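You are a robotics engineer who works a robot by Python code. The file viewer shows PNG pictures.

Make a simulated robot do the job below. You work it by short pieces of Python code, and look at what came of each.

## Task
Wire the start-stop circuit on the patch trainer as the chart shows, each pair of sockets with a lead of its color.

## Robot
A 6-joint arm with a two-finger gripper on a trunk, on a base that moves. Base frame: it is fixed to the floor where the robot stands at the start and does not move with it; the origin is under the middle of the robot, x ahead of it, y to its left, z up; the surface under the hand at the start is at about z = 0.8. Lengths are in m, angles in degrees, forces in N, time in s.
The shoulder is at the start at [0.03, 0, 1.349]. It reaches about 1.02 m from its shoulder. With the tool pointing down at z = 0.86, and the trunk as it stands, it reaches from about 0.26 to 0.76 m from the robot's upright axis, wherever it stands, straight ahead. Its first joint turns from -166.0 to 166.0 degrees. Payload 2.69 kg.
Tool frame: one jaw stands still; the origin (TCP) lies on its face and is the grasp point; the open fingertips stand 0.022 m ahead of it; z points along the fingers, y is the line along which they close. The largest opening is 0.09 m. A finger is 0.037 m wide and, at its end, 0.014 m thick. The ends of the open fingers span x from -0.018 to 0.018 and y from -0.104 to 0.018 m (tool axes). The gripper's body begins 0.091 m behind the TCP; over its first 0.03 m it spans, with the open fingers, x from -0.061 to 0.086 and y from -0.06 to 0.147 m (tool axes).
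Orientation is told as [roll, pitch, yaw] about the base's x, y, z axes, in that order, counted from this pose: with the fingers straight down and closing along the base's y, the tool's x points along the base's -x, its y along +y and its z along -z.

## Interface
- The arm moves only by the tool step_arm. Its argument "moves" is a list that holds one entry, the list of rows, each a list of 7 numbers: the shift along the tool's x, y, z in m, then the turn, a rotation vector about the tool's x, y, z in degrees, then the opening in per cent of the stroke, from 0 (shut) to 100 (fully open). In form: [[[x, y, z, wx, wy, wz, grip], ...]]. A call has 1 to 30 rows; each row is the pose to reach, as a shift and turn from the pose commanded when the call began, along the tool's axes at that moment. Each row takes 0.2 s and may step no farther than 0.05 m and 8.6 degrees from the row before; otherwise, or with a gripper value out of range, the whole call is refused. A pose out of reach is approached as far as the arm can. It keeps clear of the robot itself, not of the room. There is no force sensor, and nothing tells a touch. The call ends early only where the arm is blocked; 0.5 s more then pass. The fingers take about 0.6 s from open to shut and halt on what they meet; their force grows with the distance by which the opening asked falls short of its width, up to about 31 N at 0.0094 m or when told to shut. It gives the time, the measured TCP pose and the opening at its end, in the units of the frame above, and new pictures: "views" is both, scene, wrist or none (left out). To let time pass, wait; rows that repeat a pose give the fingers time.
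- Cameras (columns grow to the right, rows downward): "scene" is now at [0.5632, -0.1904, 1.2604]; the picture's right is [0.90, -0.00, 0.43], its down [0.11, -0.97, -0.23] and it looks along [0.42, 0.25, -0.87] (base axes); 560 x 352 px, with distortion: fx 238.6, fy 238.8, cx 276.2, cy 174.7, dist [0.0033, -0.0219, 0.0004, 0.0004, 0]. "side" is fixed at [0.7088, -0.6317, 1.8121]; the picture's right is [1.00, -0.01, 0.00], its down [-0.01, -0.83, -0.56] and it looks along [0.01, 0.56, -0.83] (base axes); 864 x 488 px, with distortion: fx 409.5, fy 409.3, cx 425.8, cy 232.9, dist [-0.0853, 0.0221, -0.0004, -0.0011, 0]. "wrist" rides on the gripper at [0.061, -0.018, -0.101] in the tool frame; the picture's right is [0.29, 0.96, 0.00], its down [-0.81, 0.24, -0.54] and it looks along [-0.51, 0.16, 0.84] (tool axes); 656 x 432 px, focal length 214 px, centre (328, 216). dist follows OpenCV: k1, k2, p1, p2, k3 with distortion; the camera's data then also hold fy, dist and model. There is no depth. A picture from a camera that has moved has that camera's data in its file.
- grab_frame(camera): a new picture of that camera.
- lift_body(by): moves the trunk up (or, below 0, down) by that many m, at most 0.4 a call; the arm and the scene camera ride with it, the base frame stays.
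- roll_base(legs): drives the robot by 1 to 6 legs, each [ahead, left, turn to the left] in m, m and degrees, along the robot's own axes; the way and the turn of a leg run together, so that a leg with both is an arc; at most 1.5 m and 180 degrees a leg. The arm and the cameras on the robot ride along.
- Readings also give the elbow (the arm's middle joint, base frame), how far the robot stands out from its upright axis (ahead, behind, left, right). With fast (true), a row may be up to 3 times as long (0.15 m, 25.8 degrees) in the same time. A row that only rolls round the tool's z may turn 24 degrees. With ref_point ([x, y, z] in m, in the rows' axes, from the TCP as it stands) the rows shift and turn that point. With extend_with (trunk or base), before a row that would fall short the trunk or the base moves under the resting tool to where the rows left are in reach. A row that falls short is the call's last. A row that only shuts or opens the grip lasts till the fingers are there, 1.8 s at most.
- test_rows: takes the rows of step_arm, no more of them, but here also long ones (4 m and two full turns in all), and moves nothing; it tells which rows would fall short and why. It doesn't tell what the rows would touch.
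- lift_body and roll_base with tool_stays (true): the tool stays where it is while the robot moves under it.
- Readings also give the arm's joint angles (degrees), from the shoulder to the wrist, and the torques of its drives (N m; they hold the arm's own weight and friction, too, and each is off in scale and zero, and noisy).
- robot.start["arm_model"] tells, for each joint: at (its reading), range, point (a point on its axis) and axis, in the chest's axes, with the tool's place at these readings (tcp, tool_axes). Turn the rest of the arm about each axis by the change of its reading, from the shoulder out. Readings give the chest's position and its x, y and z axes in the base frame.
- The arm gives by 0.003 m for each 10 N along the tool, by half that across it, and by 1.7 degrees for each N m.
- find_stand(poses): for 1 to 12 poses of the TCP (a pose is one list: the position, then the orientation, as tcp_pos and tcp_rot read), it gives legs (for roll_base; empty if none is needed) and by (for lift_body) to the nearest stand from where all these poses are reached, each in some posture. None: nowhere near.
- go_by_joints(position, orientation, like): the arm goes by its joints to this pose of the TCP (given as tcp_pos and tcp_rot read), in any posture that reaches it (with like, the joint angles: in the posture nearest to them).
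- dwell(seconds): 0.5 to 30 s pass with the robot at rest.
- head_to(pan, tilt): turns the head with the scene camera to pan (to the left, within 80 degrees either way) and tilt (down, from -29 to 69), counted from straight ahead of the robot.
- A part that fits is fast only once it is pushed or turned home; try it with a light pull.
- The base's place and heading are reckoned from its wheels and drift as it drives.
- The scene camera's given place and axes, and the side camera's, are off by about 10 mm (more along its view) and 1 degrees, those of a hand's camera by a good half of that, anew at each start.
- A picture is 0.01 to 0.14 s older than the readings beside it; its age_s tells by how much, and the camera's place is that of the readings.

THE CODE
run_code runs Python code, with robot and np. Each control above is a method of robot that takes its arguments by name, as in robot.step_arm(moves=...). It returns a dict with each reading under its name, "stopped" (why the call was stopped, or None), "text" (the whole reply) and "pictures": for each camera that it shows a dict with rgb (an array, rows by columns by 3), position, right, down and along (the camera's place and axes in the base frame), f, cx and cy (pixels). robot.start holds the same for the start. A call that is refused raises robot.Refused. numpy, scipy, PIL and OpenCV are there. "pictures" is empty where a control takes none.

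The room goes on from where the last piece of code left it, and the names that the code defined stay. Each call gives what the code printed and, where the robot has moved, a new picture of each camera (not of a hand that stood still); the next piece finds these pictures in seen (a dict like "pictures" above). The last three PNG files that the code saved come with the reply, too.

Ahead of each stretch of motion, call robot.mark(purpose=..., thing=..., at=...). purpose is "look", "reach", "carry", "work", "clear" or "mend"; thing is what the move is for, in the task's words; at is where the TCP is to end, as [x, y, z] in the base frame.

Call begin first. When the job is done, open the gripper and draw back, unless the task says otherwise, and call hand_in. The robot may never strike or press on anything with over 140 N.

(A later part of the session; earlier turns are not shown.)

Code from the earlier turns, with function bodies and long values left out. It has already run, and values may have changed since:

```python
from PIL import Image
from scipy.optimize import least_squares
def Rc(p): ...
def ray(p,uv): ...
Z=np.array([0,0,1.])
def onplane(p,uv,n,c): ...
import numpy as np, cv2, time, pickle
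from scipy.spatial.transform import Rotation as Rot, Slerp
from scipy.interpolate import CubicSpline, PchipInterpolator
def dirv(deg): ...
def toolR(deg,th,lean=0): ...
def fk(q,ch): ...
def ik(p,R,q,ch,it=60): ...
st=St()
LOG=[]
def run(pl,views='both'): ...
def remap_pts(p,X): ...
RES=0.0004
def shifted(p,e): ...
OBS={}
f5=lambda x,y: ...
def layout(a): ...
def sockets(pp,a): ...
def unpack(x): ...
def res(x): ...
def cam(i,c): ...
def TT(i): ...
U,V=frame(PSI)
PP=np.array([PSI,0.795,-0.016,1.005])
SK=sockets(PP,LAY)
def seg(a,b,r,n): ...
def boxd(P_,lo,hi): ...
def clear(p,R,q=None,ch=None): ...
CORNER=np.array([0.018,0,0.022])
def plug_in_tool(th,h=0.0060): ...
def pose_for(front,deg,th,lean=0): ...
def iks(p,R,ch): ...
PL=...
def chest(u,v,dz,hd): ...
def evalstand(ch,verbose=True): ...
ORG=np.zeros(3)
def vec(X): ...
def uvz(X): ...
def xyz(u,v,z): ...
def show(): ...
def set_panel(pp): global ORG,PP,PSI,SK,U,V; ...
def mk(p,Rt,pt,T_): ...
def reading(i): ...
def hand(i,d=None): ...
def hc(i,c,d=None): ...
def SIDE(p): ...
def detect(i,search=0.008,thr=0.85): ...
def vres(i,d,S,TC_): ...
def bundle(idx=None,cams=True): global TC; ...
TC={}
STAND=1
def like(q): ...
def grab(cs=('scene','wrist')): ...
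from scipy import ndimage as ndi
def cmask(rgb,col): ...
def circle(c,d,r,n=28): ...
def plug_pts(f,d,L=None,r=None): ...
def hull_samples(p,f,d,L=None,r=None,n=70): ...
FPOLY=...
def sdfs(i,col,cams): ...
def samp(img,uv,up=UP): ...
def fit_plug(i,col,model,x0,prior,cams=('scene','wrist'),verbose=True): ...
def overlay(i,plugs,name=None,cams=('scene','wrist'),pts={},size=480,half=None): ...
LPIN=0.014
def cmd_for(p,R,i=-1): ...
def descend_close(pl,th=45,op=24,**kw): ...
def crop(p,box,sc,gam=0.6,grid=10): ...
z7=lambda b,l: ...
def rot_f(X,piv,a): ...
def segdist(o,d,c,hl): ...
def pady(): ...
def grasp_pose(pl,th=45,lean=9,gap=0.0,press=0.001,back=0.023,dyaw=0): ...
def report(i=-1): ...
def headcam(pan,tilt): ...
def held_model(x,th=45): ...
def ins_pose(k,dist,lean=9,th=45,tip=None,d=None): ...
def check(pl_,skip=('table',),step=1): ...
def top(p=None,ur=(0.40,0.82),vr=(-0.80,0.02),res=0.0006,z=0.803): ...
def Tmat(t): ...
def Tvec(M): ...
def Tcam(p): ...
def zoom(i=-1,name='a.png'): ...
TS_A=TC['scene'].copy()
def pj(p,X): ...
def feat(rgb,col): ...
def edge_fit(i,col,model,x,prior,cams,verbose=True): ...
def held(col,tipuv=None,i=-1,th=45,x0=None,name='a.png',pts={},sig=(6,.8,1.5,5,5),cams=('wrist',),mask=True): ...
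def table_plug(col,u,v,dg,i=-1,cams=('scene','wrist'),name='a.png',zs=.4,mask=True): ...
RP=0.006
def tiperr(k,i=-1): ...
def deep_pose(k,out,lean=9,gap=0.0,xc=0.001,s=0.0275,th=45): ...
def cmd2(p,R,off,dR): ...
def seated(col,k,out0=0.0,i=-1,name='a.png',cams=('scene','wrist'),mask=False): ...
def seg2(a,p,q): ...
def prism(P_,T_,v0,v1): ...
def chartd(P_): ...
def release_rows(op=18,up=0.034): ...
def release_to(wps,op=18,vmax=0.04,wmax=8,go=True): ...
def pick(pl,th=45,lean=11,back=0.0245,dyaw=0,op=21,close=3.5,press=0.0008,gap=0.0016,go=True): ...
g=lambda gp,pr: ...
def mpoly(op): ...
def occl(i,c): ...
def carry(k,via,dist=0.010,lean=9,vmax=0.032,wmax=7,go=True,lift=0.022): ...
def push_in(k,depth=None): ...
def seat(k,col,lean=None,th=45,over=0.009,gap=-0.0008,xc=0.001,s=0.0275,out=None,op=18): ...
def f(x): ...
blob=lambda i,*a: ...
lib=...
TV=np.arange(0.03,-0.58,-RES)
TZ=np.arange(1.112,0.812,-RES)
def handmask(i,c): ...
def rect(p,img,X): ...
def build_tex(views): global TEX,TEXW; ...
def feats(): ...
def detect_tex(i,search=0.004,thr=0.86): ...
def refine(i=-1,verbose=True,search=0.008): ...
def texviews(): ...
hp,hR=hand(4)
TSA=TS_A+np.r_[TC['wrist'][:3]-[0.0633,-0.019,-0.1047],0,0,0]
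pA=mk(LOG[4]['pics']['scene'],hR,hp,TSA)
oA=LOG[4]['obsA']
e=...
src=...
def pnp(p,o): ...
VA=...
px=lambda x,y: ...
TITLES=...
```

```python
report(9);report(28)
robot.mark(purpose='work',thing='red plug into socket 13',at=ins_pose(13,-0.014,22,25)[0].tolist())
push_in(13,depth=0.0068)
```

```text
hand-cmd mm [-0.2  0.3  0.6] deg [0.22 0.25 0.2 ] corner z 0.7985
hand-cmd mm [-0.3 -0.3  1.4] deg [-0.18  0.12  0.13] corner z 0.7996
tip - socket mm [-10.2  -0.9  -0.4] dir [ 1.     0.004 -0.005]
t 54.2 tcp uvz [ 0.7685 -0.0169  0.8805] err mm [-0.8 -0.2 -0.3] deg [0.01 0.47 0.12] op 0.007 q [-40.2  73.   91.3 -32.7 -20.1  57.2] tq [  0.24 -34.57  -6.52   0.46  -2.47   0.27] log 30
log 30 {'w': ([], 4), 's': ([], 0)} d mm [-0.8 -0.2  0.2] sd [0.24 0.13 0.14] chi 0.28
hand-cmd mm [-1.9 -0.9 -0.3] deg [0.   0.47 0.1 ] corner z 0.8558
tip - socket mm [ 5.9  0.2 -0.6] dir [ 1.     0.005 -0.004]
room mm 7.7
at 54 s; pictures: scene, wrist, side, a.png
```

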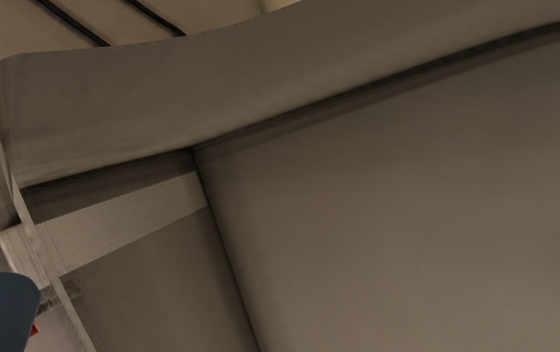

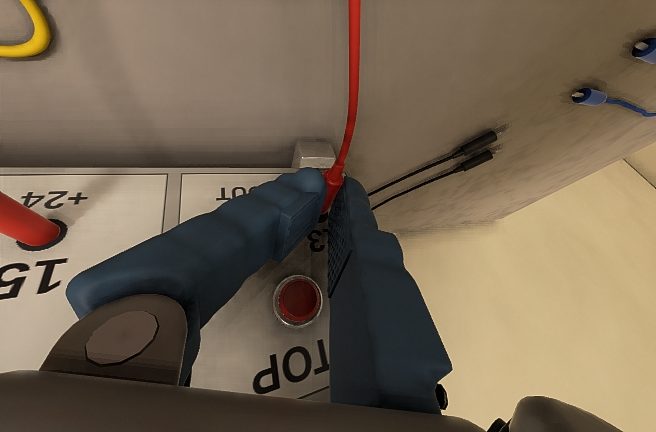

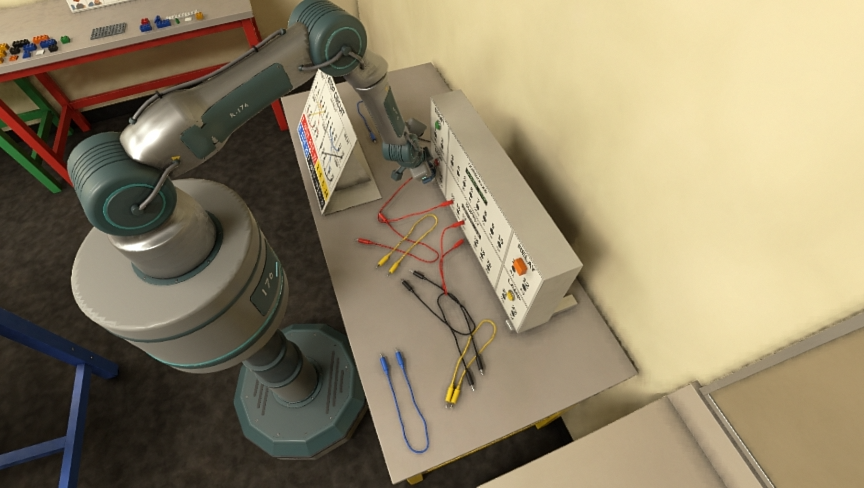

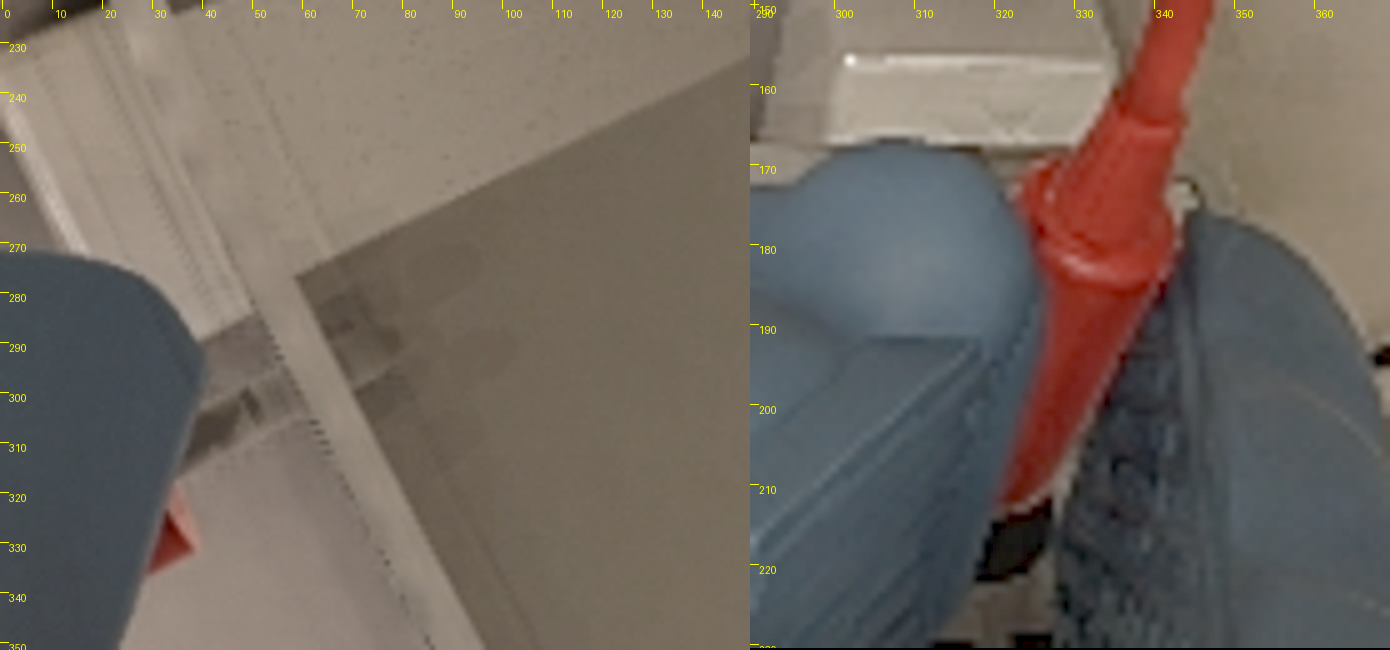

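```python
src=open('lib9.py').read().replace("def seat(k,col,lean=None,th=45,over=0.009,gap=-0.0008,xc=0.001,s=0.0275,out=None,op=18):","def seat(k,col,lean=None,th=45,over=0.009,gap=-0.0008,xc=0.001,s=0.0275,out=None,op=18,pre=0):").replace("rows=[(p0,st.cR,st.g),(p0,st.cR,op)]+path(","rows=([(st.cp+pre*U,st.cR,st.g)]*2 if pre else [])+[(p0,st.cR,st.g),(p0,st.cR,op)]+path(").replace("p0=st.cp-0.0016*U;","p0=st.cp+(pre/2-0.0016)*U;").replace("(home-0.0015*U,Rb,0)","(home-0.0022*U,Rb,0)")
open('lib9.py','w').write(src);exec(src[src.index('def push_in'):])
seat(13,'r',lean=28,th=34,xc=-0.002,out=0.0072,pre=0.002);top().save('b.png')
```

```text
rows 16 clear (0.013, 'trainer', 'head') joint margin 41.6 max step 6.9 min|q5| 20.0 end q [-41.  76.  95. -18. -35.  48.]
t 58.3 tcp uvz [ 0.7601 -0.015   0.8704] err mm [ 1.3 -1.3 -0.3] deg [0.05 0.02 0.  ] op 0.0103 q [-41.1  75.9  95.  -17.2 -34.7  47.5] tq [  0.09 -29.82  -3.17   0.39  -1.3    0.3 ] log 31
log 31 {'w': ([], 3), 's': ([], 1)} d mm [ 0.3  1.  -0.2] sd [0.17 0.13 0.16] chi 0.63
hand-cmd mm [ 1.8 -0.1 -0.7] deg [ 0.08 -0.01  0.04] corner z 0.8462
  edges {'scene': 31, 'wrist': 29} median px 0.2 sd [0.1 0.4 0.4 0.1 0.1]
socket 13 gap mm 0.3 pitch,yaw [ 0.1 -1.9] off [ 0.2 -0.7]
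at 58 s; pictures: scene, wrist, side, a.png, b.png
```

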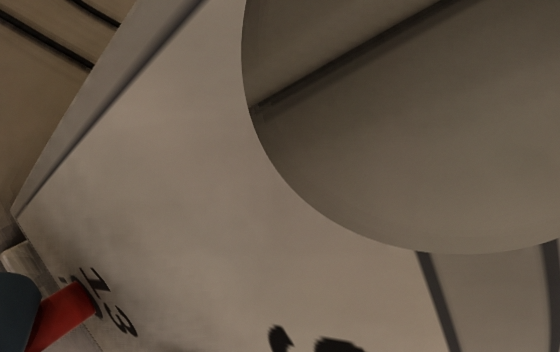

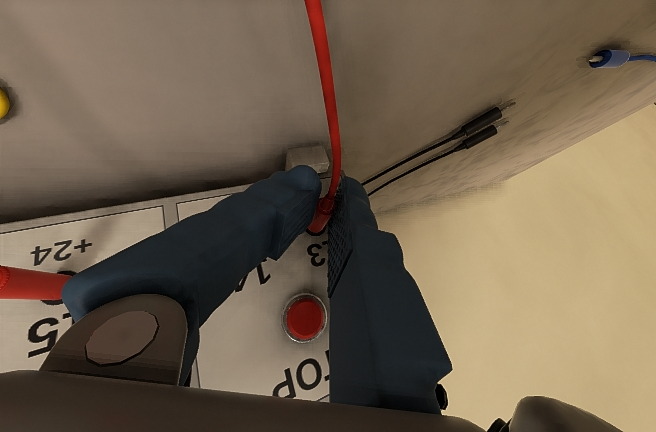

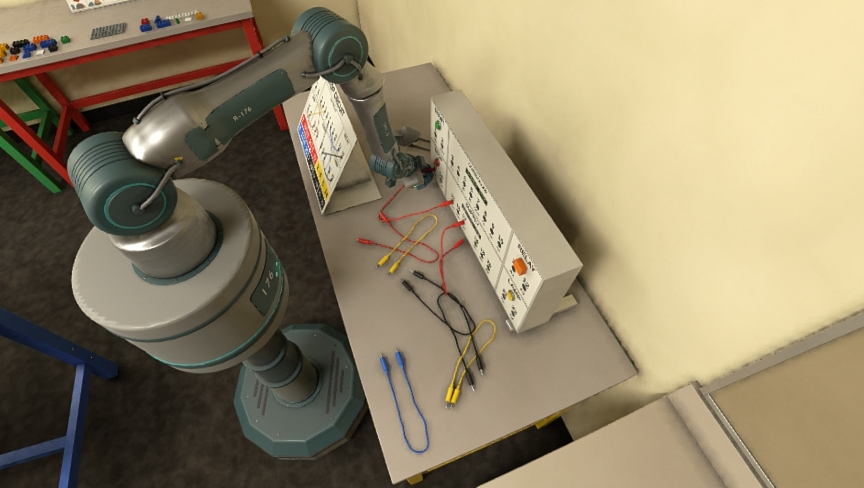

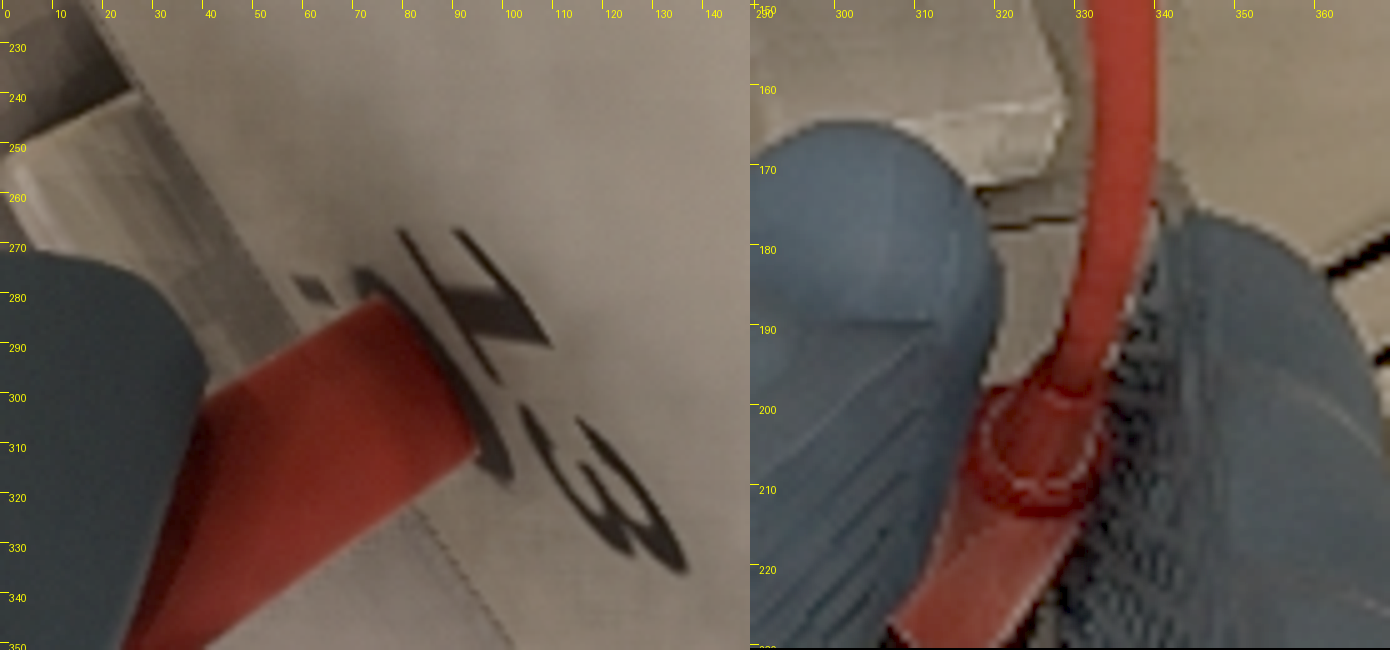

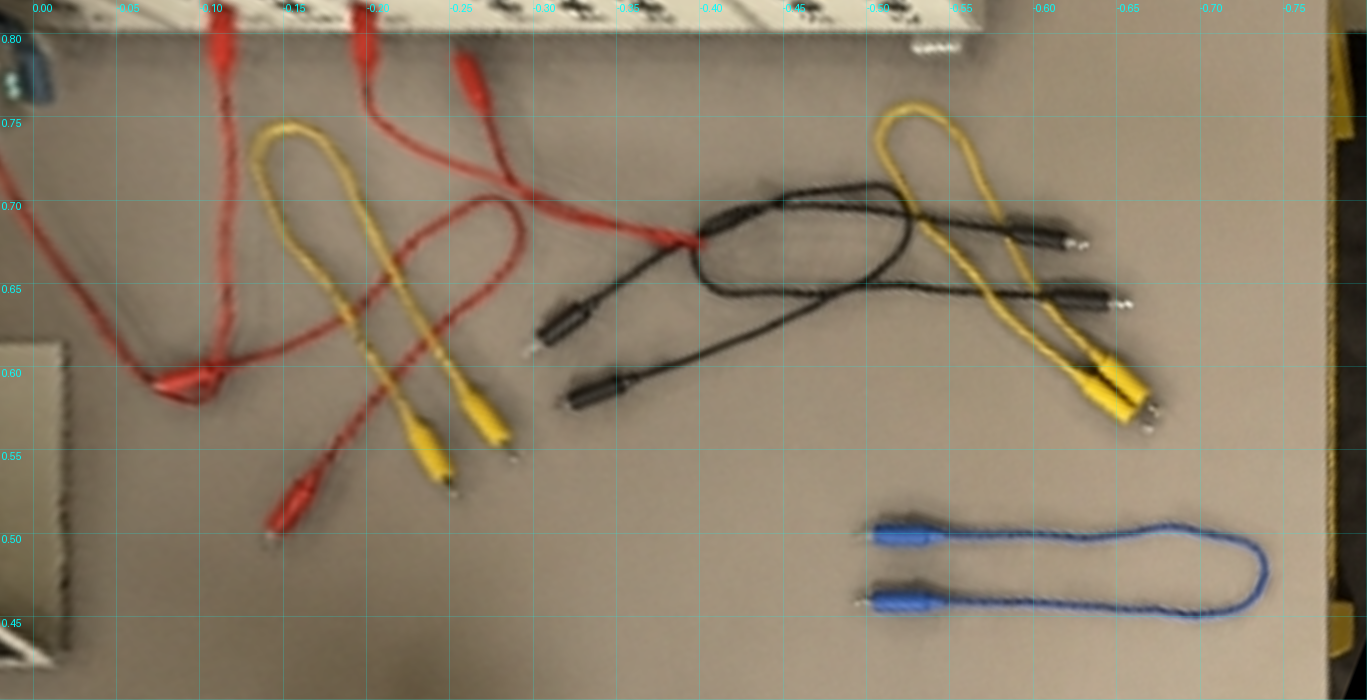

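```python
for n in('Y1a','Y1b','R2b'):
  for th in(35,40,45):
    for ln in(10,14):
        p,R=grasp_pose(PL[n],th=th,lean=ln,back=.023);s=iks(p,R,st.ch);print(n,th,ln,[q.round(0).astype(int).tolist() for q in s],clear(p,R,s[0],st.ch) if s else None)
for th in(35,40,45):
    for ln in(15,22,30):
        o=[]
        for dd in(0.025,0):
            p,R=deep_pose(14,dd,ln,th=th);s=iks(p,R,st.ch);o.append(clear(p,R,s[0],st.ch) if s else None)
        print('14',th,ln,o)
```

```text
Y1a 35 10 [[-37, 80, 90, 156, -45, 10], [-37, 80, 90, -24, 45, -170]] (0.022, 'table', 'mfin')
Y1a 35 14 [[-39, 80, 90, 152, -45, 16], [-39, 80, 90, -28, 45, -164]] (0.019, 'table', 'mfin')
Y1a 40 10 [[-37, 83, 84, 158, -53, 8]] (0.021, 'table', 'mfin')
Y1a 40 14 [[-39, 83, 84, 155, -53, 13], [-39, 83, 84, -25, 53, -167]] (0.017, 'table', 'mfin')
Y1a 45 10 [[-38, 86, 78, 159, -60, 6]] (0.019, 'table', 'mfin')
Y1a 45 14 [[-39, 86, 79, 157, -61, 11], [-39, 86, 79, -23, 61, -169]] (0.016, 'table', 'mfin')
Y1b 35 10 [[-34, 80, 88, 150, -45, 7]] (0.022, 'table', 'mfin')
Y1b 35 14 [[-35, 81, 89, 146, -45, 14], [-35, 81, 89, -34, 45, -166]] (0.019, 'table', 'mfin')
Y1b 40 10 [[-34, 83, 83, 153, -53, 5]] (0.021, 'table', 'mfin')
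Y1b 40 14 [[-36, 83, 84, 150, -53, 11], [-36, 83, 84, -30, 53, -169]] (0.017, 'table', 'mfin')
Y1b 45 10 [[-35, 86, 77, 154, -61, 4]] (0.019, 'table', 'mfin')
Y1b 45 14 [[-36, 86, 78, 152, -60, 9], [-36, 86, 78, -28, 60, -171]] (0.016, 'table', 'mfin')
R2b 35 10 [[-29, 80, 92, -155, -44, 23], [-29, 80, 92, 25, 44, -157]] (0.022, 'table', 'mfin')
R2b 35 14 [[-30, 80, 90, -159, -46, 29], [-30, 80, 90, 21, 46, -151]] (0.019, 'table', 'mfin')
R2b 40 10 [[-27, 82, 88, -155, -50, 22], [-27, 82, 88, 25, 50, -158]] (0.021, 'table', 'mfin')
R2b 40 14 [[-28, 83, 86, -158, -53, 27], [-28, 83, 86, 22, 53, -153]] (0.017, 'table', 'mfin')
R2b 45 10 [[-26, 84, 84, -155, -57, 21], [-26, 84, 84, 25, 57, -159]] (0.019, 'table', 'mfin')
R2b 45 14 [[-27, 85, 81, -157, -59, 26], [-27, 85, 81, 23, 59, -154]] (0.016, 'table', 'mfin')
14 35 15 [(0.027, 'chart', 'wrist'), (0.024, 'plug13', 'ffin')]
14 35 22 [(0.032, 'plug15', 'mfin'), (0.023, 'plug15', 'mfin')]
14 35 30 [(0.03, 'plug15', 'mfin'), (0.016, 'plug15', 'mfin')]
14 40 15 [(0.022, 'chart', 'wrist'), (0.023, 'plug13', 'ffin')]
14 40 22 [(0.032, 'chart', 'head'), (0.024, 'plug15', 'mfin')]
14 40 30 [(0.032, 'plug15', 'mfin'), (0.018, 'plug15', 'mfin')]
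14 45 15 [(0.018, 'chart', 'wrist'), (0.021, 'chart', 'wrist')]
14 45 22 [(0.027, 'chart', 'head'), (0.025, 'plug13', 'ffin')]
14 45 30 [(0.029, 'chart', 'head'), (0.02, 'plug15', 'mfin')]
at 58 s; pictures: none, as the robot has not moved
```

```python
lib=r'''
def near_ik(p,R,q0):
    s=iks(p,R,st.ch)
    if not s: raise ValueError('no IK at %s'%uvz(p))
    s.sort(key=lambda q:(q[4]>0)*BRANCH*1000+np.abs(q-q0).max());return s[0]
BRANCH=1
def jpath(wps,p0=None,R0_=None,g0=None,vmax=0.044,wmax=8.2):
    p0=st.cp if p0 is None else p0;R0_=st.cR if R0_ is None else R0_;g0=st.g if g0 is None else g0
    qs=[ik(p0,R0_,st.q,st.ch)[0]]
    for p,R,g in wps: qs.append(ik(p,R,near_ik(p,R,qs[-1]),st.ch)[0])
    qs=np.array(qs);ps=np.array([p0]+[w[0] for w in wps]);Rs=Rot.from_matrix(np.array([R0_]+[w[1] for w in wps]));gs=np.array([g0]+[w[2] for w in wps],float)
    L=np.maximum(np.maximum(np.linalg.norm(np.diff(ps,axis=0),axis=1)/vmax,np.abs(np.diff(qs,axis=0)).max(1)/12),.05);s=np.r_[0,np.cumsum(L)]
    fq=PchipInterpolator(s,qs);ss=np.linspace(0,s[-1],250);F=[fk(q,st.ch)[:2] for q in fq(ss)];pp=np.array([f[0] for f in F]);rr=Rot.from_matrix(np.array([f[1] for f in F]))
    dl=np.maximum(np.maximum(np.linalg.norm(np.diff(pp,axis=0),axis=1)/vmax,np.degrees((rr[1:]*rr[:-1].inv()).magnitude())/wmax),np.abs(np.diff(fq(ss),axis=0)).max(1)/14+1e-6)
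    c=np.r_[0,np.cumsum(dl)];T=c[-1];n=max(1,int(np.ceil(T)))
    while True:
        w=np.minimum(1,np.minimum((np.arange(n)+1)/2.,(n-np.arange(n))/2.5))
        if w.sum()>=T:break
        n+=1
    tt=np.clip(np.interp(np.cumsum(w)/w.sum()*T,c,ss),0,s[-1])
    out=[(*fk(fq(t),st.ch)[:2],float(np.interp(t,s,gs))) for t in tt];out[-1]=wps[-1];return out
def lowest(pl_): return round(min(min((p+R@np.array(c))[2] for c in[(.018,0,.022),(-.018,0,.022),(.018,-.03,.02)]) for p,R,g in pl_),3)
def leave_to(k,wps,op=18,go=True,up=0.034):
    "open at socket k, lift off the plug and go on through wps"
    rows,p1=release_rows(op,up)
    pl_=rows+jpath([(p1,st.cR,op)]+wps,p0=rows[-1][0],g0=op)
    ok=check(pl_[4:]);print('lowest finger z',lowest(pl_[4:-2]))
    if ok and go: run(pl_);show();refine();report()
    return pl_
def hover(pl,th=44,lean=12,h=0.028,b=0.012,dyaw=0):
    p,R=grasp_pose(pl,th=th,lean=lean,back=0.023,gap=0.003,dyaw=dyaw);return p+h*Z-b*dirv(pl[2]),R
def wrist_at(u,v,z,dg,th=40,lean=10):
    R=toolR(dg,th,lean);return xyz(u,v,z)+0.24*R[:,2],R
def trace(pl_,step=3):
    q=st.q
    for n,(p,R,g) in enumerate(pl_):
        q=ik(p,R,q,st.ch)[0]
        if n%step==0 or n==len(pl_)-1: print(n,uvz(p).round(3),q.round(0),clear(p,R,q,st.ch))
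'''
open('lib11.py','w').write(lib);exec(lib)
ZP=0.8060
ph,Rh=hover(PL['Y1a'],th=42,lean=12)
wps=[(*wrist_at(.62,-.17,1.10,-30,34,18),19),(ph+0.04*Z,Rh,19),(ph,Rh,19)]
pl_=leave_to(13,wps,go=False);trace(pl_)
```

```text
rows 21 clear (-0.003, 'trainer', 'head') joint margin 6.1 max step 11.2 min|q5| 31.0 end q [-38.  81.  83. 158. -58.   9.]
lowest finger z 0.868
0 [ 0.759 -0.014  0.871] [-41.  76.  95. -18. -35.  48.] (0.007, 'plug13', 'ffin')
3 [ 0.757 -0.054  0.91 ] [-38.  70. 102. -16. -35.  45.] (0.033, 'trainer', 'ffin')
6 [ 0.769 -0.166  0.912] [-34.  68. 105.  15. -31.  28.] (0.008, 'trainer', 'head')
9 [ 0.758 -0.227  0.912] [-34.  68. 104.  44. -33.  22.] (-0.003, 'trainer', 'head')
12 [ 0.733 -0.274  0.916] [-35.  68. 103.  71. -37.  18.] (0.005, 'trainer', 'head')
15 [ 0.686 -0.303  0.918] [-36.  69. 101.  97. -42.  14.] (0.025, 'trainer', 'head')
18 [ 0.625 -0.303  0.918] [-37.  70.  98. 123. -49.  12.] (0.046, 'trainer', 'head')
21 [ 0.567 -0.263  0.911] [-38.  72.  94. 149. -56.   9.] (0.064, 'chart', 'wrist')
24 [ 0.565 -0.232  0.854] [-38.  81.  83. 158. -58.   9.] (0.047, 'table', 'mfin')
at 58 s; pictures: none, as the robot has not moved
```

```python
wps=[(*wrist_at(.60,-.15,1.10,-12,35,20),19),(*wrist_at(.59,-.19,1.10,-85,38,14),19),(ph+0.04*Z,Rh,19),(ph,Rh,19)]
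robot.mark(purpose='reach',thing='yellow lead, first plug',at=(ph-0.028*Z).tolist())
pl_=leave_to(13,wps)
pl=table_plug('y',*PL['Y1a'],cams=('wrist',),zs=0.05)
```

```text
rows 21 clear (0.026, 'trainer', 'head') joint margin 6.0 max step 14.7 min|q5| 34.0 end q [-38.  81.  83. 158. -58.   9.]
lowest finger z 0.868
t 64.2 tcp uvz [ 0.5627 -0.2319  0.8564] err mm [-2.   0.2  2.2] deg [-0.19  0.38 -0.01] op 0.0163 q [-38.7  80.1  84.  158.  -58.1   9.1] tq [ -0.04 -31.72  -3.64   0.11  -2.16   0.37] log 32
log 32 {'w': ([], 0), 's': ([], 0)} d mm [0. 0. 0.] sd [0.7 0.7 0.7] chi None
hand-cmd mm [-2.6  0.7  1.9] deg [-0.22  0.38  0.05] corner z 0.8289
  edges {'wrist': 74} median px 0.1 sd [0.2 0.2 0.3 0. ]
plug u,v,dir,z [   0.5331   -0.2517 -149.7348    0.806 ] moved [ 0.1 -1.7 -2.7  0. ]
at 64 s; pictures: scene, wrist, side, a.png
```

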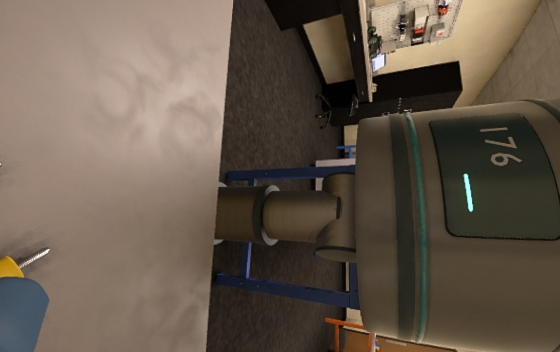

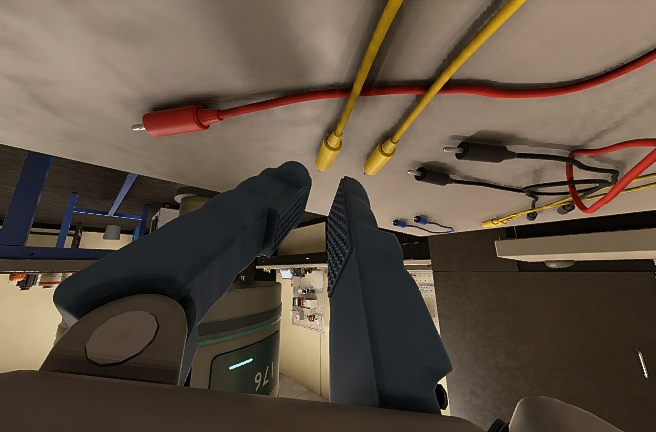

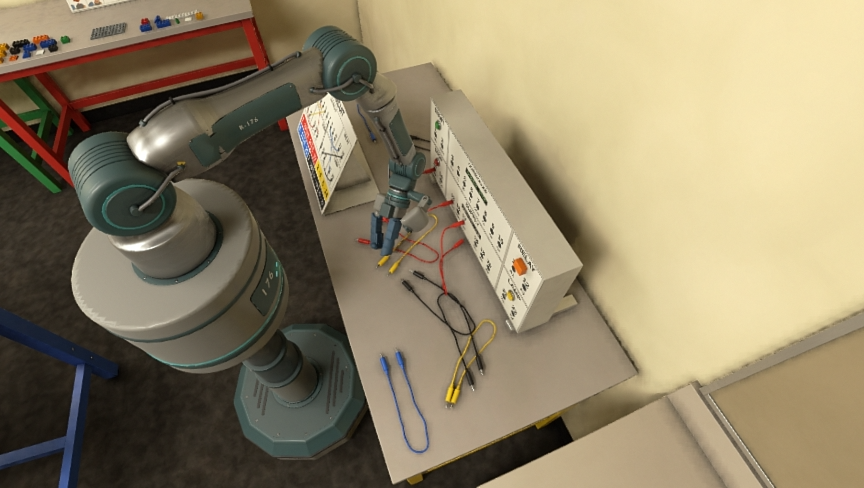

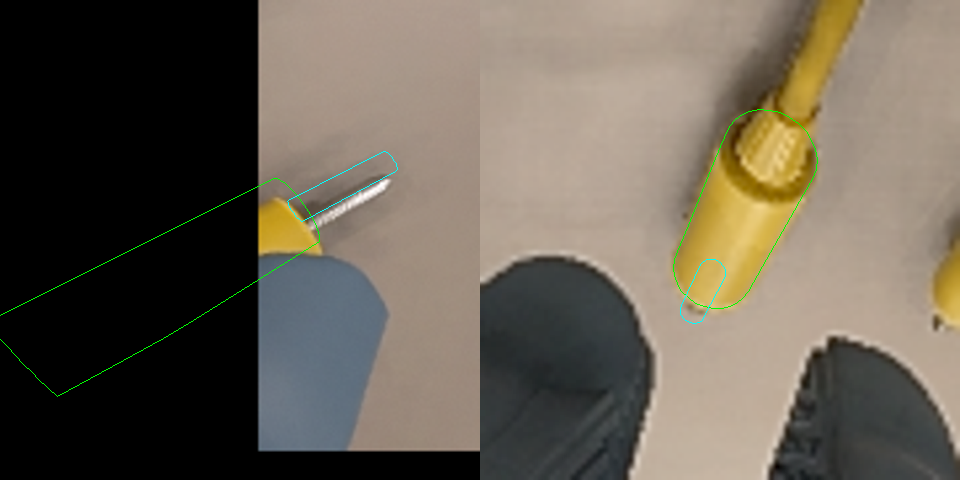

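```python
lib=r'''
def grasp_pose(pl,th=45,lean=9,gap=0.0,press=0.001,back=0.023,dyaw=0):
    u,v,dg=pl[:3];R=toolR(dg+dyaw,th,lean);d=dirv(dg);l=np.cross(Z,dirv(dg+dyaw))
    c=xyz(u,v,pl[3] if len(pl)>3 else ZP)-d*back;ph=np.radians(lean);h=RP+press
    corner=c+l*((RP+gap)/np.cos(ph)+h*np.tan(ph))-h*Z
    return corner-R@(CORNER+[0,pady(),0]),R
def tplug(col,u,v,dg,tip=None,i=-1,cams=('scene','wrist'),name='a.png',zs=1.2,mask=True,z0=None,pitch=0):
    "plug on the table; tip: pixel of the pin's end in the scene picture"
    i%=len(LOG);z0=z0 or ZP
    def model(x):
        d=dirv(dg+x[2]);d=d*np.cos(np.radians(x[4]))+Z*np.sin(np.radians(x[4]));return xyz(u+x[0]*1e-3,v+x[1]*1e-3,z0+x[3]*1e-3),d
    def prior(x):
        r=[x[0]/8,x[1]/8,x[2]/12,x[3]/zs,x[4]/(pitch or .05)]
        if tip is not None: f,d=model(x);r+=list((pj(hc(i,'scene'),f+d*LPIN)-tip)*4)
        return r
    x=fit_plug(i,col,model,np.zeros(5),prior,cams,verbose=False) if mask else np.zeros(5)
    x=edge_fit(i,col,model,x,prior,cams)
    out=tuple(float(a) for a in(u+x[0]*1e-3,v+x[1]*1e-3,dg+x[2],z0+x[3]*1e-3));print('plug u,v,dir,z',np.round(out,4),'moved',x.round(1))
    if name: overlay(i,[model(x)],name,size=400)
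    return out
'''
open('lib11.py','a').write(lib);exec(lib)
pl=tplug('y',*pl[:3],tip=(49.5,249.5),name='b.png')
pick(pl,th=42,lean=12,back=0.0228,dyaw=0,op=19,close=4.5,press=0.0022,gap=0.0006);zoom()
```

```text
edges {'scene': 4, 'wrist': 74} median px 0.11 sd [0.1 0.1 0.3 0.2 0.1]
plug u,v,dir,z [   0.5339   -0.2507 -150.2285    0.8067] moved [ 0.8  1.  -0.5  0.7  0. ]
rows 6 clear (0.017, 'table', 'mfin') joint margin 4.9 max step 1.5 min|q5| 56.0 end q [-37.  84.  81. 159. -56.  10.]
t 66.2 tcp uvz [ 0.5562 -0.2398  0.8256] err mm [-1.4 -0.4  1.7] deg [-0.05  0.03 -0.19] op 0.0088 q [-37.   83.7  81.5 159.2 -56.4  10.2] tq [ -0.16 -30.37  -4.96  -0.37  -1.26   0.24] log 33
log 33 {'w': ([], 0), 's': ([], 0)} d mm [0. 0. 0.] sd [0.7 0.7 0.7] chi None
hand-cmd mm [-1.   0.8  1.7] deg [-0.05  0.03 -0.2 ] corner z 0.7984
at 66 s; pictures: scene, wrist, side, b.png, a.png
```

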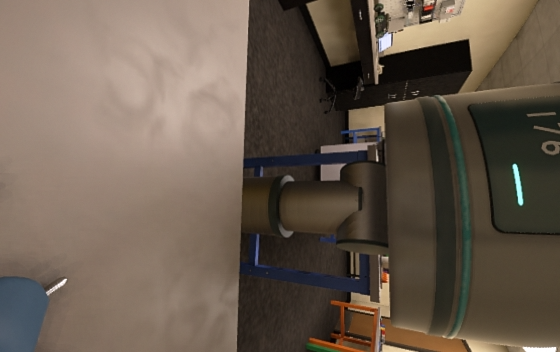

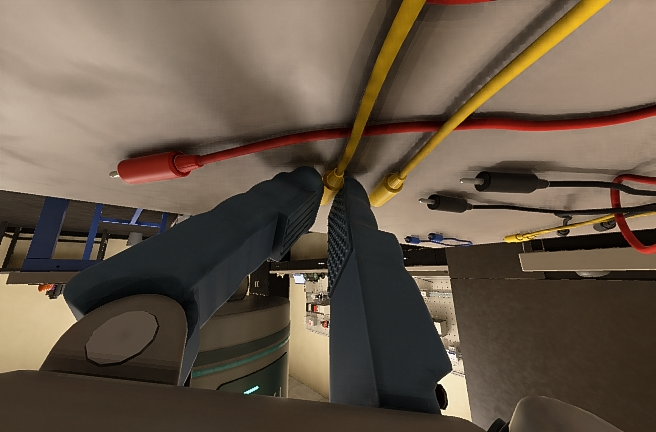

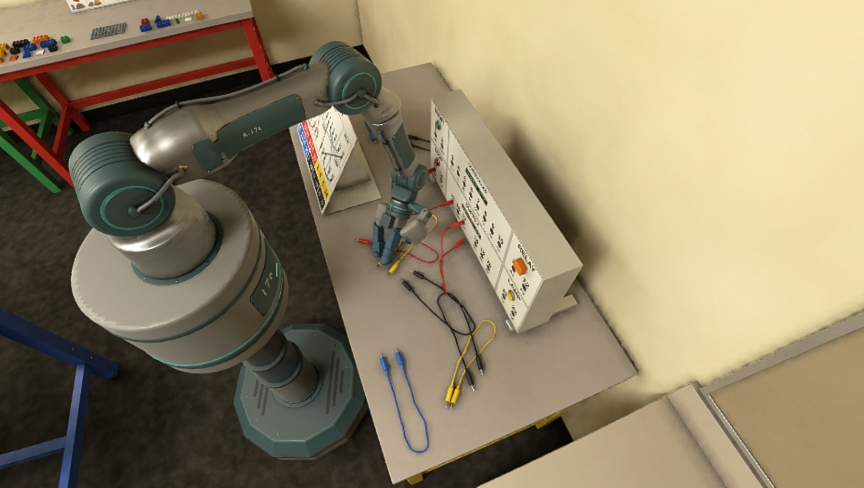

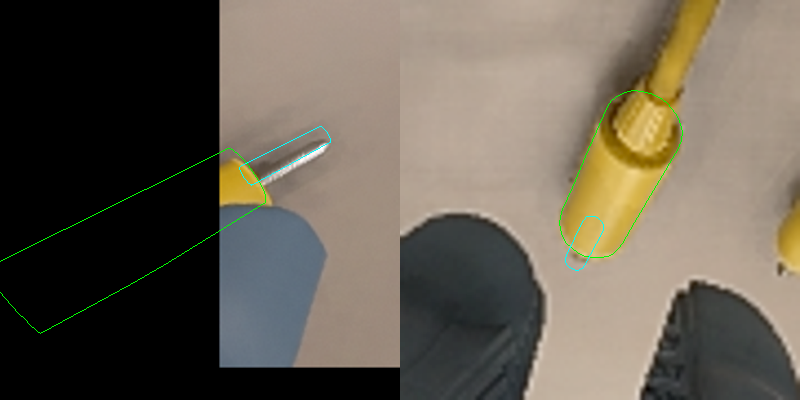

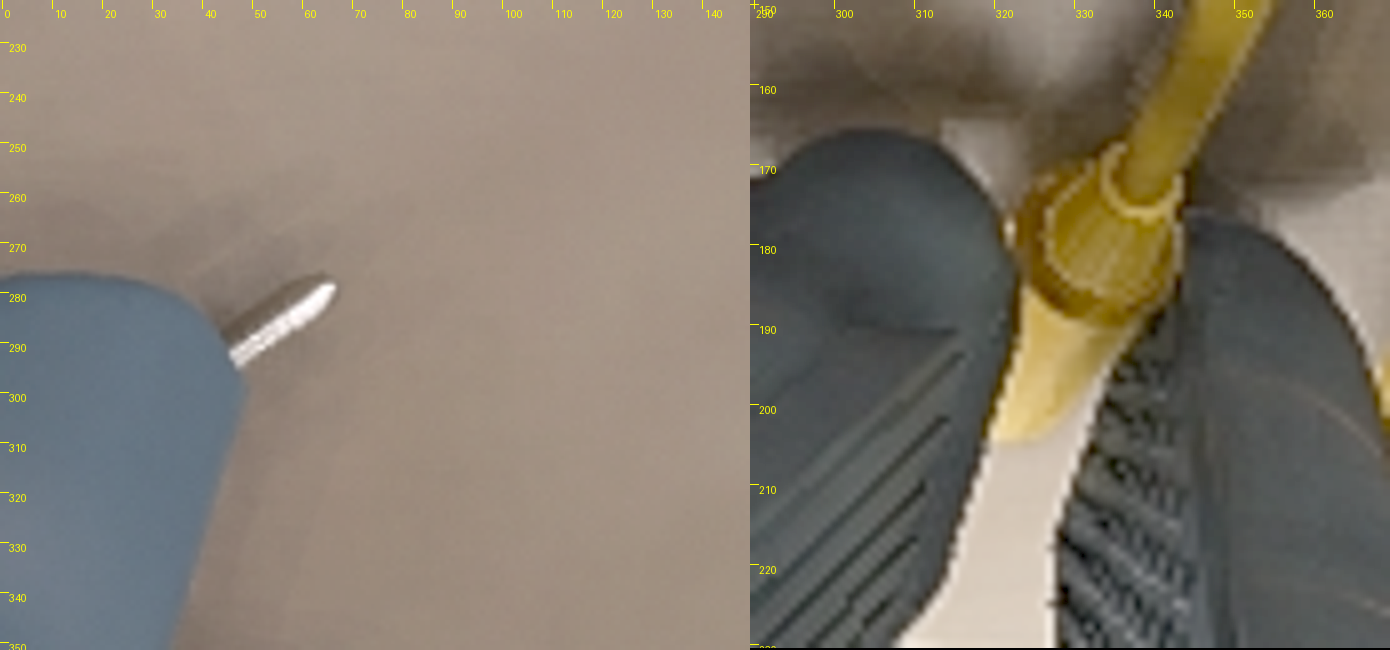

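```python
for i in range(24,34):
    L_=LOG[i];p,R=reading(i);s_=L_['pics']['scene'];al=R.T@s_['along']
    print(i,L_['head'],np.degrees([np.arctan2(al[0],al[2]),-np.arcsin(al[1])]).round(2),(R.T@(s_['position']-p)).round(4))
Image.fromarray(np.hstack([np.asarray(crop(LOG[i]['pics']['scene'],(0,252,80,352),4,0.7)) for i in(28,31,32,33)])).save('a.png')
```

```text
24 [-26.0, 25.1] [-25.99  25.06] [-0.046   0.068  -0.0674]
25 [-26.0, 25.1] [-26.06  25.08] [-0.0467  0.0684 -0.0673]
26 [-26.0, 25.1] [-25.99  25.07] [-0.0463  0.069  -0.0682]
27 [-26.0, 25.1] [-25.99  25.11] [-0.0466  0.0678 -0.0678]
28 [-26.0, 25.1] [-26.01  25.13] [-0.0466  0.0686 -0.0676]
29 [-26.0, 25.1] [-26.03  25.11] [-0.0454  0.0674 -0.0668]
30 [-26.0, 25.1] [-26.05  25.09] [-0.0462  0.0681 -0.0685]
31 [-26.0, 25.1] [-25.97  25.03] [-0.0465  0.0689 -0.0674]
32 [-26.0, 25.1] [-25.99  25.05] [-0.0462  0.0685 -0.0682]
33 [-26.0, 25.1] [-25.99  25.02] [-0.0468  0.0694 -0.0677]
at 66 s; pictures: a.png
```

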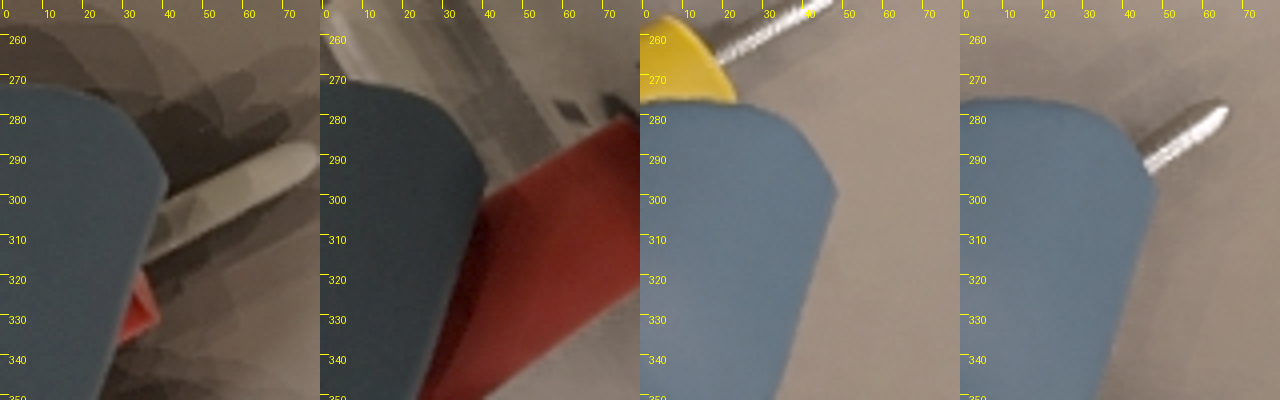

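```python
lib=r'''
def finger_outline(i):
    a=LOG[i]['pics']['scene']['rgb'].astype(float);f=cv2.GaussianBlur((a[...,2]-a[...,0])/(a.sum(2)+15),(0,0),.6);pts=[]
    for ang in np.radians(np.arange(-95,36,6)):
        c=np.array([12,312.]);d=np.array([np.cos(ang),np.sin(ang)]);t=np.arange(10,60,.1);q=c+t[:,None]*d
        pr=ndi.map_coordinates(f,[q[:,1],q[:,0]],order=1,mode='nearest');j=np.argmax(pr<0.0)
        if j>0 and pr[min(j+25,len(t)-1)]>-.12 and q[j,0]>2 and q[j,1]<349: pts.append(q[j])
    return np.array(pts)
def finger_shift(i,ref):
    from scipy.spatial import cKDTree
    B=np.concatenate([np.linspace(ref[k],ref[k+1],20) for k in range(len(ref)-1)]);T_=cKDTree(B);A=finger_outline(i)
    s=least_squares(lambda x:T_.query(A-x)[0],[0.5,0.5],loss='cauchy',f_scale=.7,diff_step=.02,x_scale=1.);s=min([s,least_squares(lambda x:T_.query(A-x)[0],[6,3.],loss='cauchy',f_scale=.7,diff_step=.02)],key=lambda s:s.cost)
    return s.x,np.median(s.fun)
'''
open('lib12.py','w').write(lib);exec(lib)
REF=finger_outline(21)
for i in(19,24,27,28,29,31,32,33): print(i,finger_shift(i,REF))
TS_B=TC['scene'].copy()
SCb=mk(LOG[28]['pics']['scene'],np.eye(3),np.zeros(3),TS_B);QF=np.array([onplane(SCb,uv,np.array([0,1.,0]),.010) for uv in REF])
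def fres(T_,i):
    from scipy.spatial import cKDTree
    q=pj(mk(LOG[i]['pics']['scene'],np.eye(3),np.zeros(3),T_),QF);B=np.concatenate([np.linspace(q[k],q[k+1],40) for k in range(len(q)-1)]);A=finger_outline(i)[1:-1]
    j=cKDTree(B).query(A)[1];j=np.clip(j,1,len(B)-2);t=B[np.minimum(j+3,len(B)-1)]-B[np.maximum(j-3,0)];n=np.c_[t[:,1],-t[:,0]]/np.linalg.norm(t,axis=1)[:,None];return ((A-B[j])*n).sum(1)
ap=lambda e:Tvec(Tmat(TS_B)@Tmat(e))
s=least_squares(lambda e:np.r_[e[:3]/.003,e[3:]/.02,fres(ap(e),33)/.4],np.zeros(6),x_scale=.001,loss='soft_l1');print(s.x,np.abs(s.fun[6:]).max()*.4)
for L_ in LOG[10:32]: L_['obsB']=L_['obs']['scene'];L_['obs']['scene']={}
VB=[(i,'scene',hc(i,'scene')) for i in range(10,29)]
TC['scene']=ap(s.x);FPOLY['scene']=[[(x+7,y+3.5) for x,y in [(-7,272),(18,273),(30,279),(38,288),(42,296),(34,322),(24,352),(-7,352)]]]
x=held('y',(66,277.3),th=42,name='b.png')
```

```text
19 (array([-0.0148, -0.0369]), np.float64(0.24019126912951413))
24 (array([ 0.4729, -0.4755]), np.float64(0.30611848290995525))
27 (array([-0.3971, -0.4391]), np.float64(0.21522605412410803))
28 (array([-0.3967, -0.2464]), np.float64(0.16369291376104722))
29 (array([-0.7355, -0.656 ]), np.float64(0.25565869865641677))
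31 (array([-1.0388, -0.7574]), np.float64(0.40051133438200537))
32 (array([8.561 , 3.0717]), np.float64(0.24867977137416508))
33 (array([8.9766, 2.5476]), np.float64(0.3611257065211779))
[-0.0016  0.0135 -0.0035 -0.0025  0.063   0.2071] 2.7763821162617432
  edges {'wrist': 34} median px 0.25 sd [0.1 0.1 0.2 0.4 0.2]
held x [ 0.6  0.7  3.7 -1.5 -0.9] tip [-0.0163 -0.0051  0.0401] world tip [ 0.5223 -0.2568  0.8058] dir [-0.8746 -0.4836 -0.035 ]
at 66 s; pictures: b.png
```

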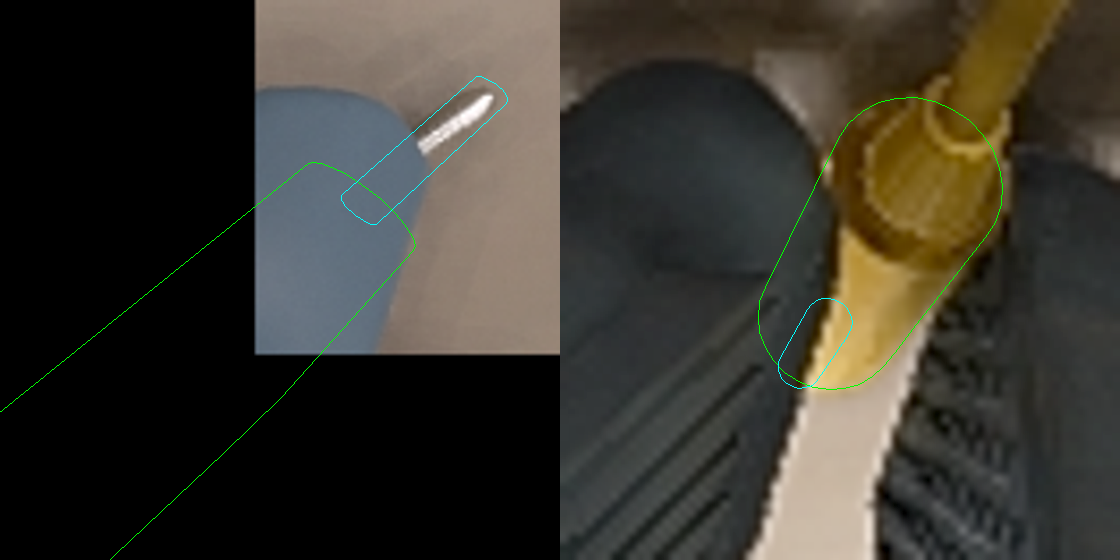

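```python
a_=Rc(SCb).T@ray(SCb,(42.,296.));b_=Rc(SCb).T@ray(SCb,(49.5,299.3));TC['scene']=ap(np.r_[0,0,0,np.cross(b_,a_)]);print(np.degrees(np.cross(b_,a_)))
x=held('y',(66,277.3),th=42,name=None)
lib=r'''
def tip_at(u,v,z,dg,ln=10,th=None):
    R=toolR(dg,th or st.th,ln);return xyz(u,v,z)-R@st.tip,R,st.g
def jcarry(k,via,dist=0.011,lean=9,go=True,lift=0.03,drop=(0.016,0.006),vmax=0.036):
    pi_,Ri=ins_pose(k,dist,lean,st.th);st.ilean=lean
    wp=[(st.cp+lift*Z,st.cR,st.g)]+via+[(pi_-drop[0]*U+drop[1]*Z,Ri,st.g),(pi_,Ri,st.g)]
    pl_=jpath(wp,vmax=vmax)
    if check(pl_) and go: run(pl_);show();refine();report();zoom()
    return pl_
'''
open('lib12.py','a').write(lib);exec(lib)
via=[tip_at(.60,-.31,.90,-90,12),tip_at(.715,-.20,.915,-25,16),tip_at(.755,-.085,.905,0,22)]
pl_=jcarry(14,via,lean=22,go=False,drop=(0.012,0.012));trace(pl_)
```

```text
[ 0.3169 -0.897   0.793 ]
  edges {'wrist': 36} median px 0.22 sd [0.1 0.1 0.2 0.4 0.2]
held x [-1.1  0.4  4.4 -2.3 -0.7] tip [-0.0152 -0.0053  0.0387] world tip [ 0.5237 -0.2558  0.806 ] dir [-0.8713 -0.4884 -0.0487]
rows 23 clear (0.005, 'chart', 'head') joint margin 4.9 max step 9.9 min|q5| 44.0 end q [-40.  75. 104.  -2. -48.  30.]
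0 [ 0.559 -0.239  0.842] [-37.  82.  83. 159. -57.  10.] (0.034, 'table', 'mfin')
3 [ 0.558 -0.268  0.897] [-39.  73.  97. 141. -51.  11.] (0.042, 'chart', 'wrist')
6 [ 0.582 -0.276  0.913] [-42.  69. 106. 118. -46.  13.] (0.026, 'chart', 'wrist')
9 [ 0.612 -0.273  0.923] [-43.  67. 112.  93. -44.  16.] (0.035, 'chart', 'wrist')
12 [ 0.647 -0.261  0.932] [-41.  66. 118.  64. -47.  21.] (0.062, 'chart', 'wrist')
15 [ 0.676 -0.213  0.936] [-39.  66. 121.  35. -50.  26.] (0.057, 'chart', 'head')
18 [ 0.692 -0.131  0.93 ] [-38.  66. 119.   7. -49.  30.] (0.019, 'chart', 'head')
21 [ 0.736 -0.067  0.892] [-40.  74. 106.  -2. -49.  30.] (0.016, 'chart', 'head')
22 [ 0.746 -0.068  0.882] [-40.  75. 104.  -2. -48.  30.] (0.029, 'plug15', 'mfin')
at 66 s; pictures: none, as the robot has not moved
```

```python
via=[tip_at(.60,-.315,.90,-90,12),tip_at(.73,-.21,.915,-22,17),tip_at(.772,-.11,.908,0,24)]
robot.mark(purpose='carry',thing='yellow lead to socket 14',at=ins_pose(14,0.011,23,42)[0].tolist())
pl_=jcarry(14,via,lean=23,drop=(0.004,0.016));top().save('b.png')
```

```text
rows 24 clear (0.02, 'chart', 'head') joint margin 4.9 max step 10.0 min|q5| 44.0 end q [-39.  76. 104.  -3. -48.  31.]
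t 71.4 tcp uvz [ 0.7457 -0.0687  0.88  ] err mm [-0.4 -0.4 -1.5] deg [0.04 0.29 0.17] op 0.0088 q [-39.6  75.5 103.7  -3.3 -48.3  31.4] tq [ -0.12 -30.84  -3.23  -0.06  -2.32   0.29] log 34
log 34 {'w': ([], 5), 's': ([14], 8)} d mm [ 1.3 -3.1 -0. ] sd [0.12 0.22 0.24] chi 5.17
hand-cmd mm [ 0.9 -3.  -1.4] deg [-0.02  0.19  0.81] corner z 0.855
at 71 s; pictures: scene, wrist, side, a.png, b.png
```

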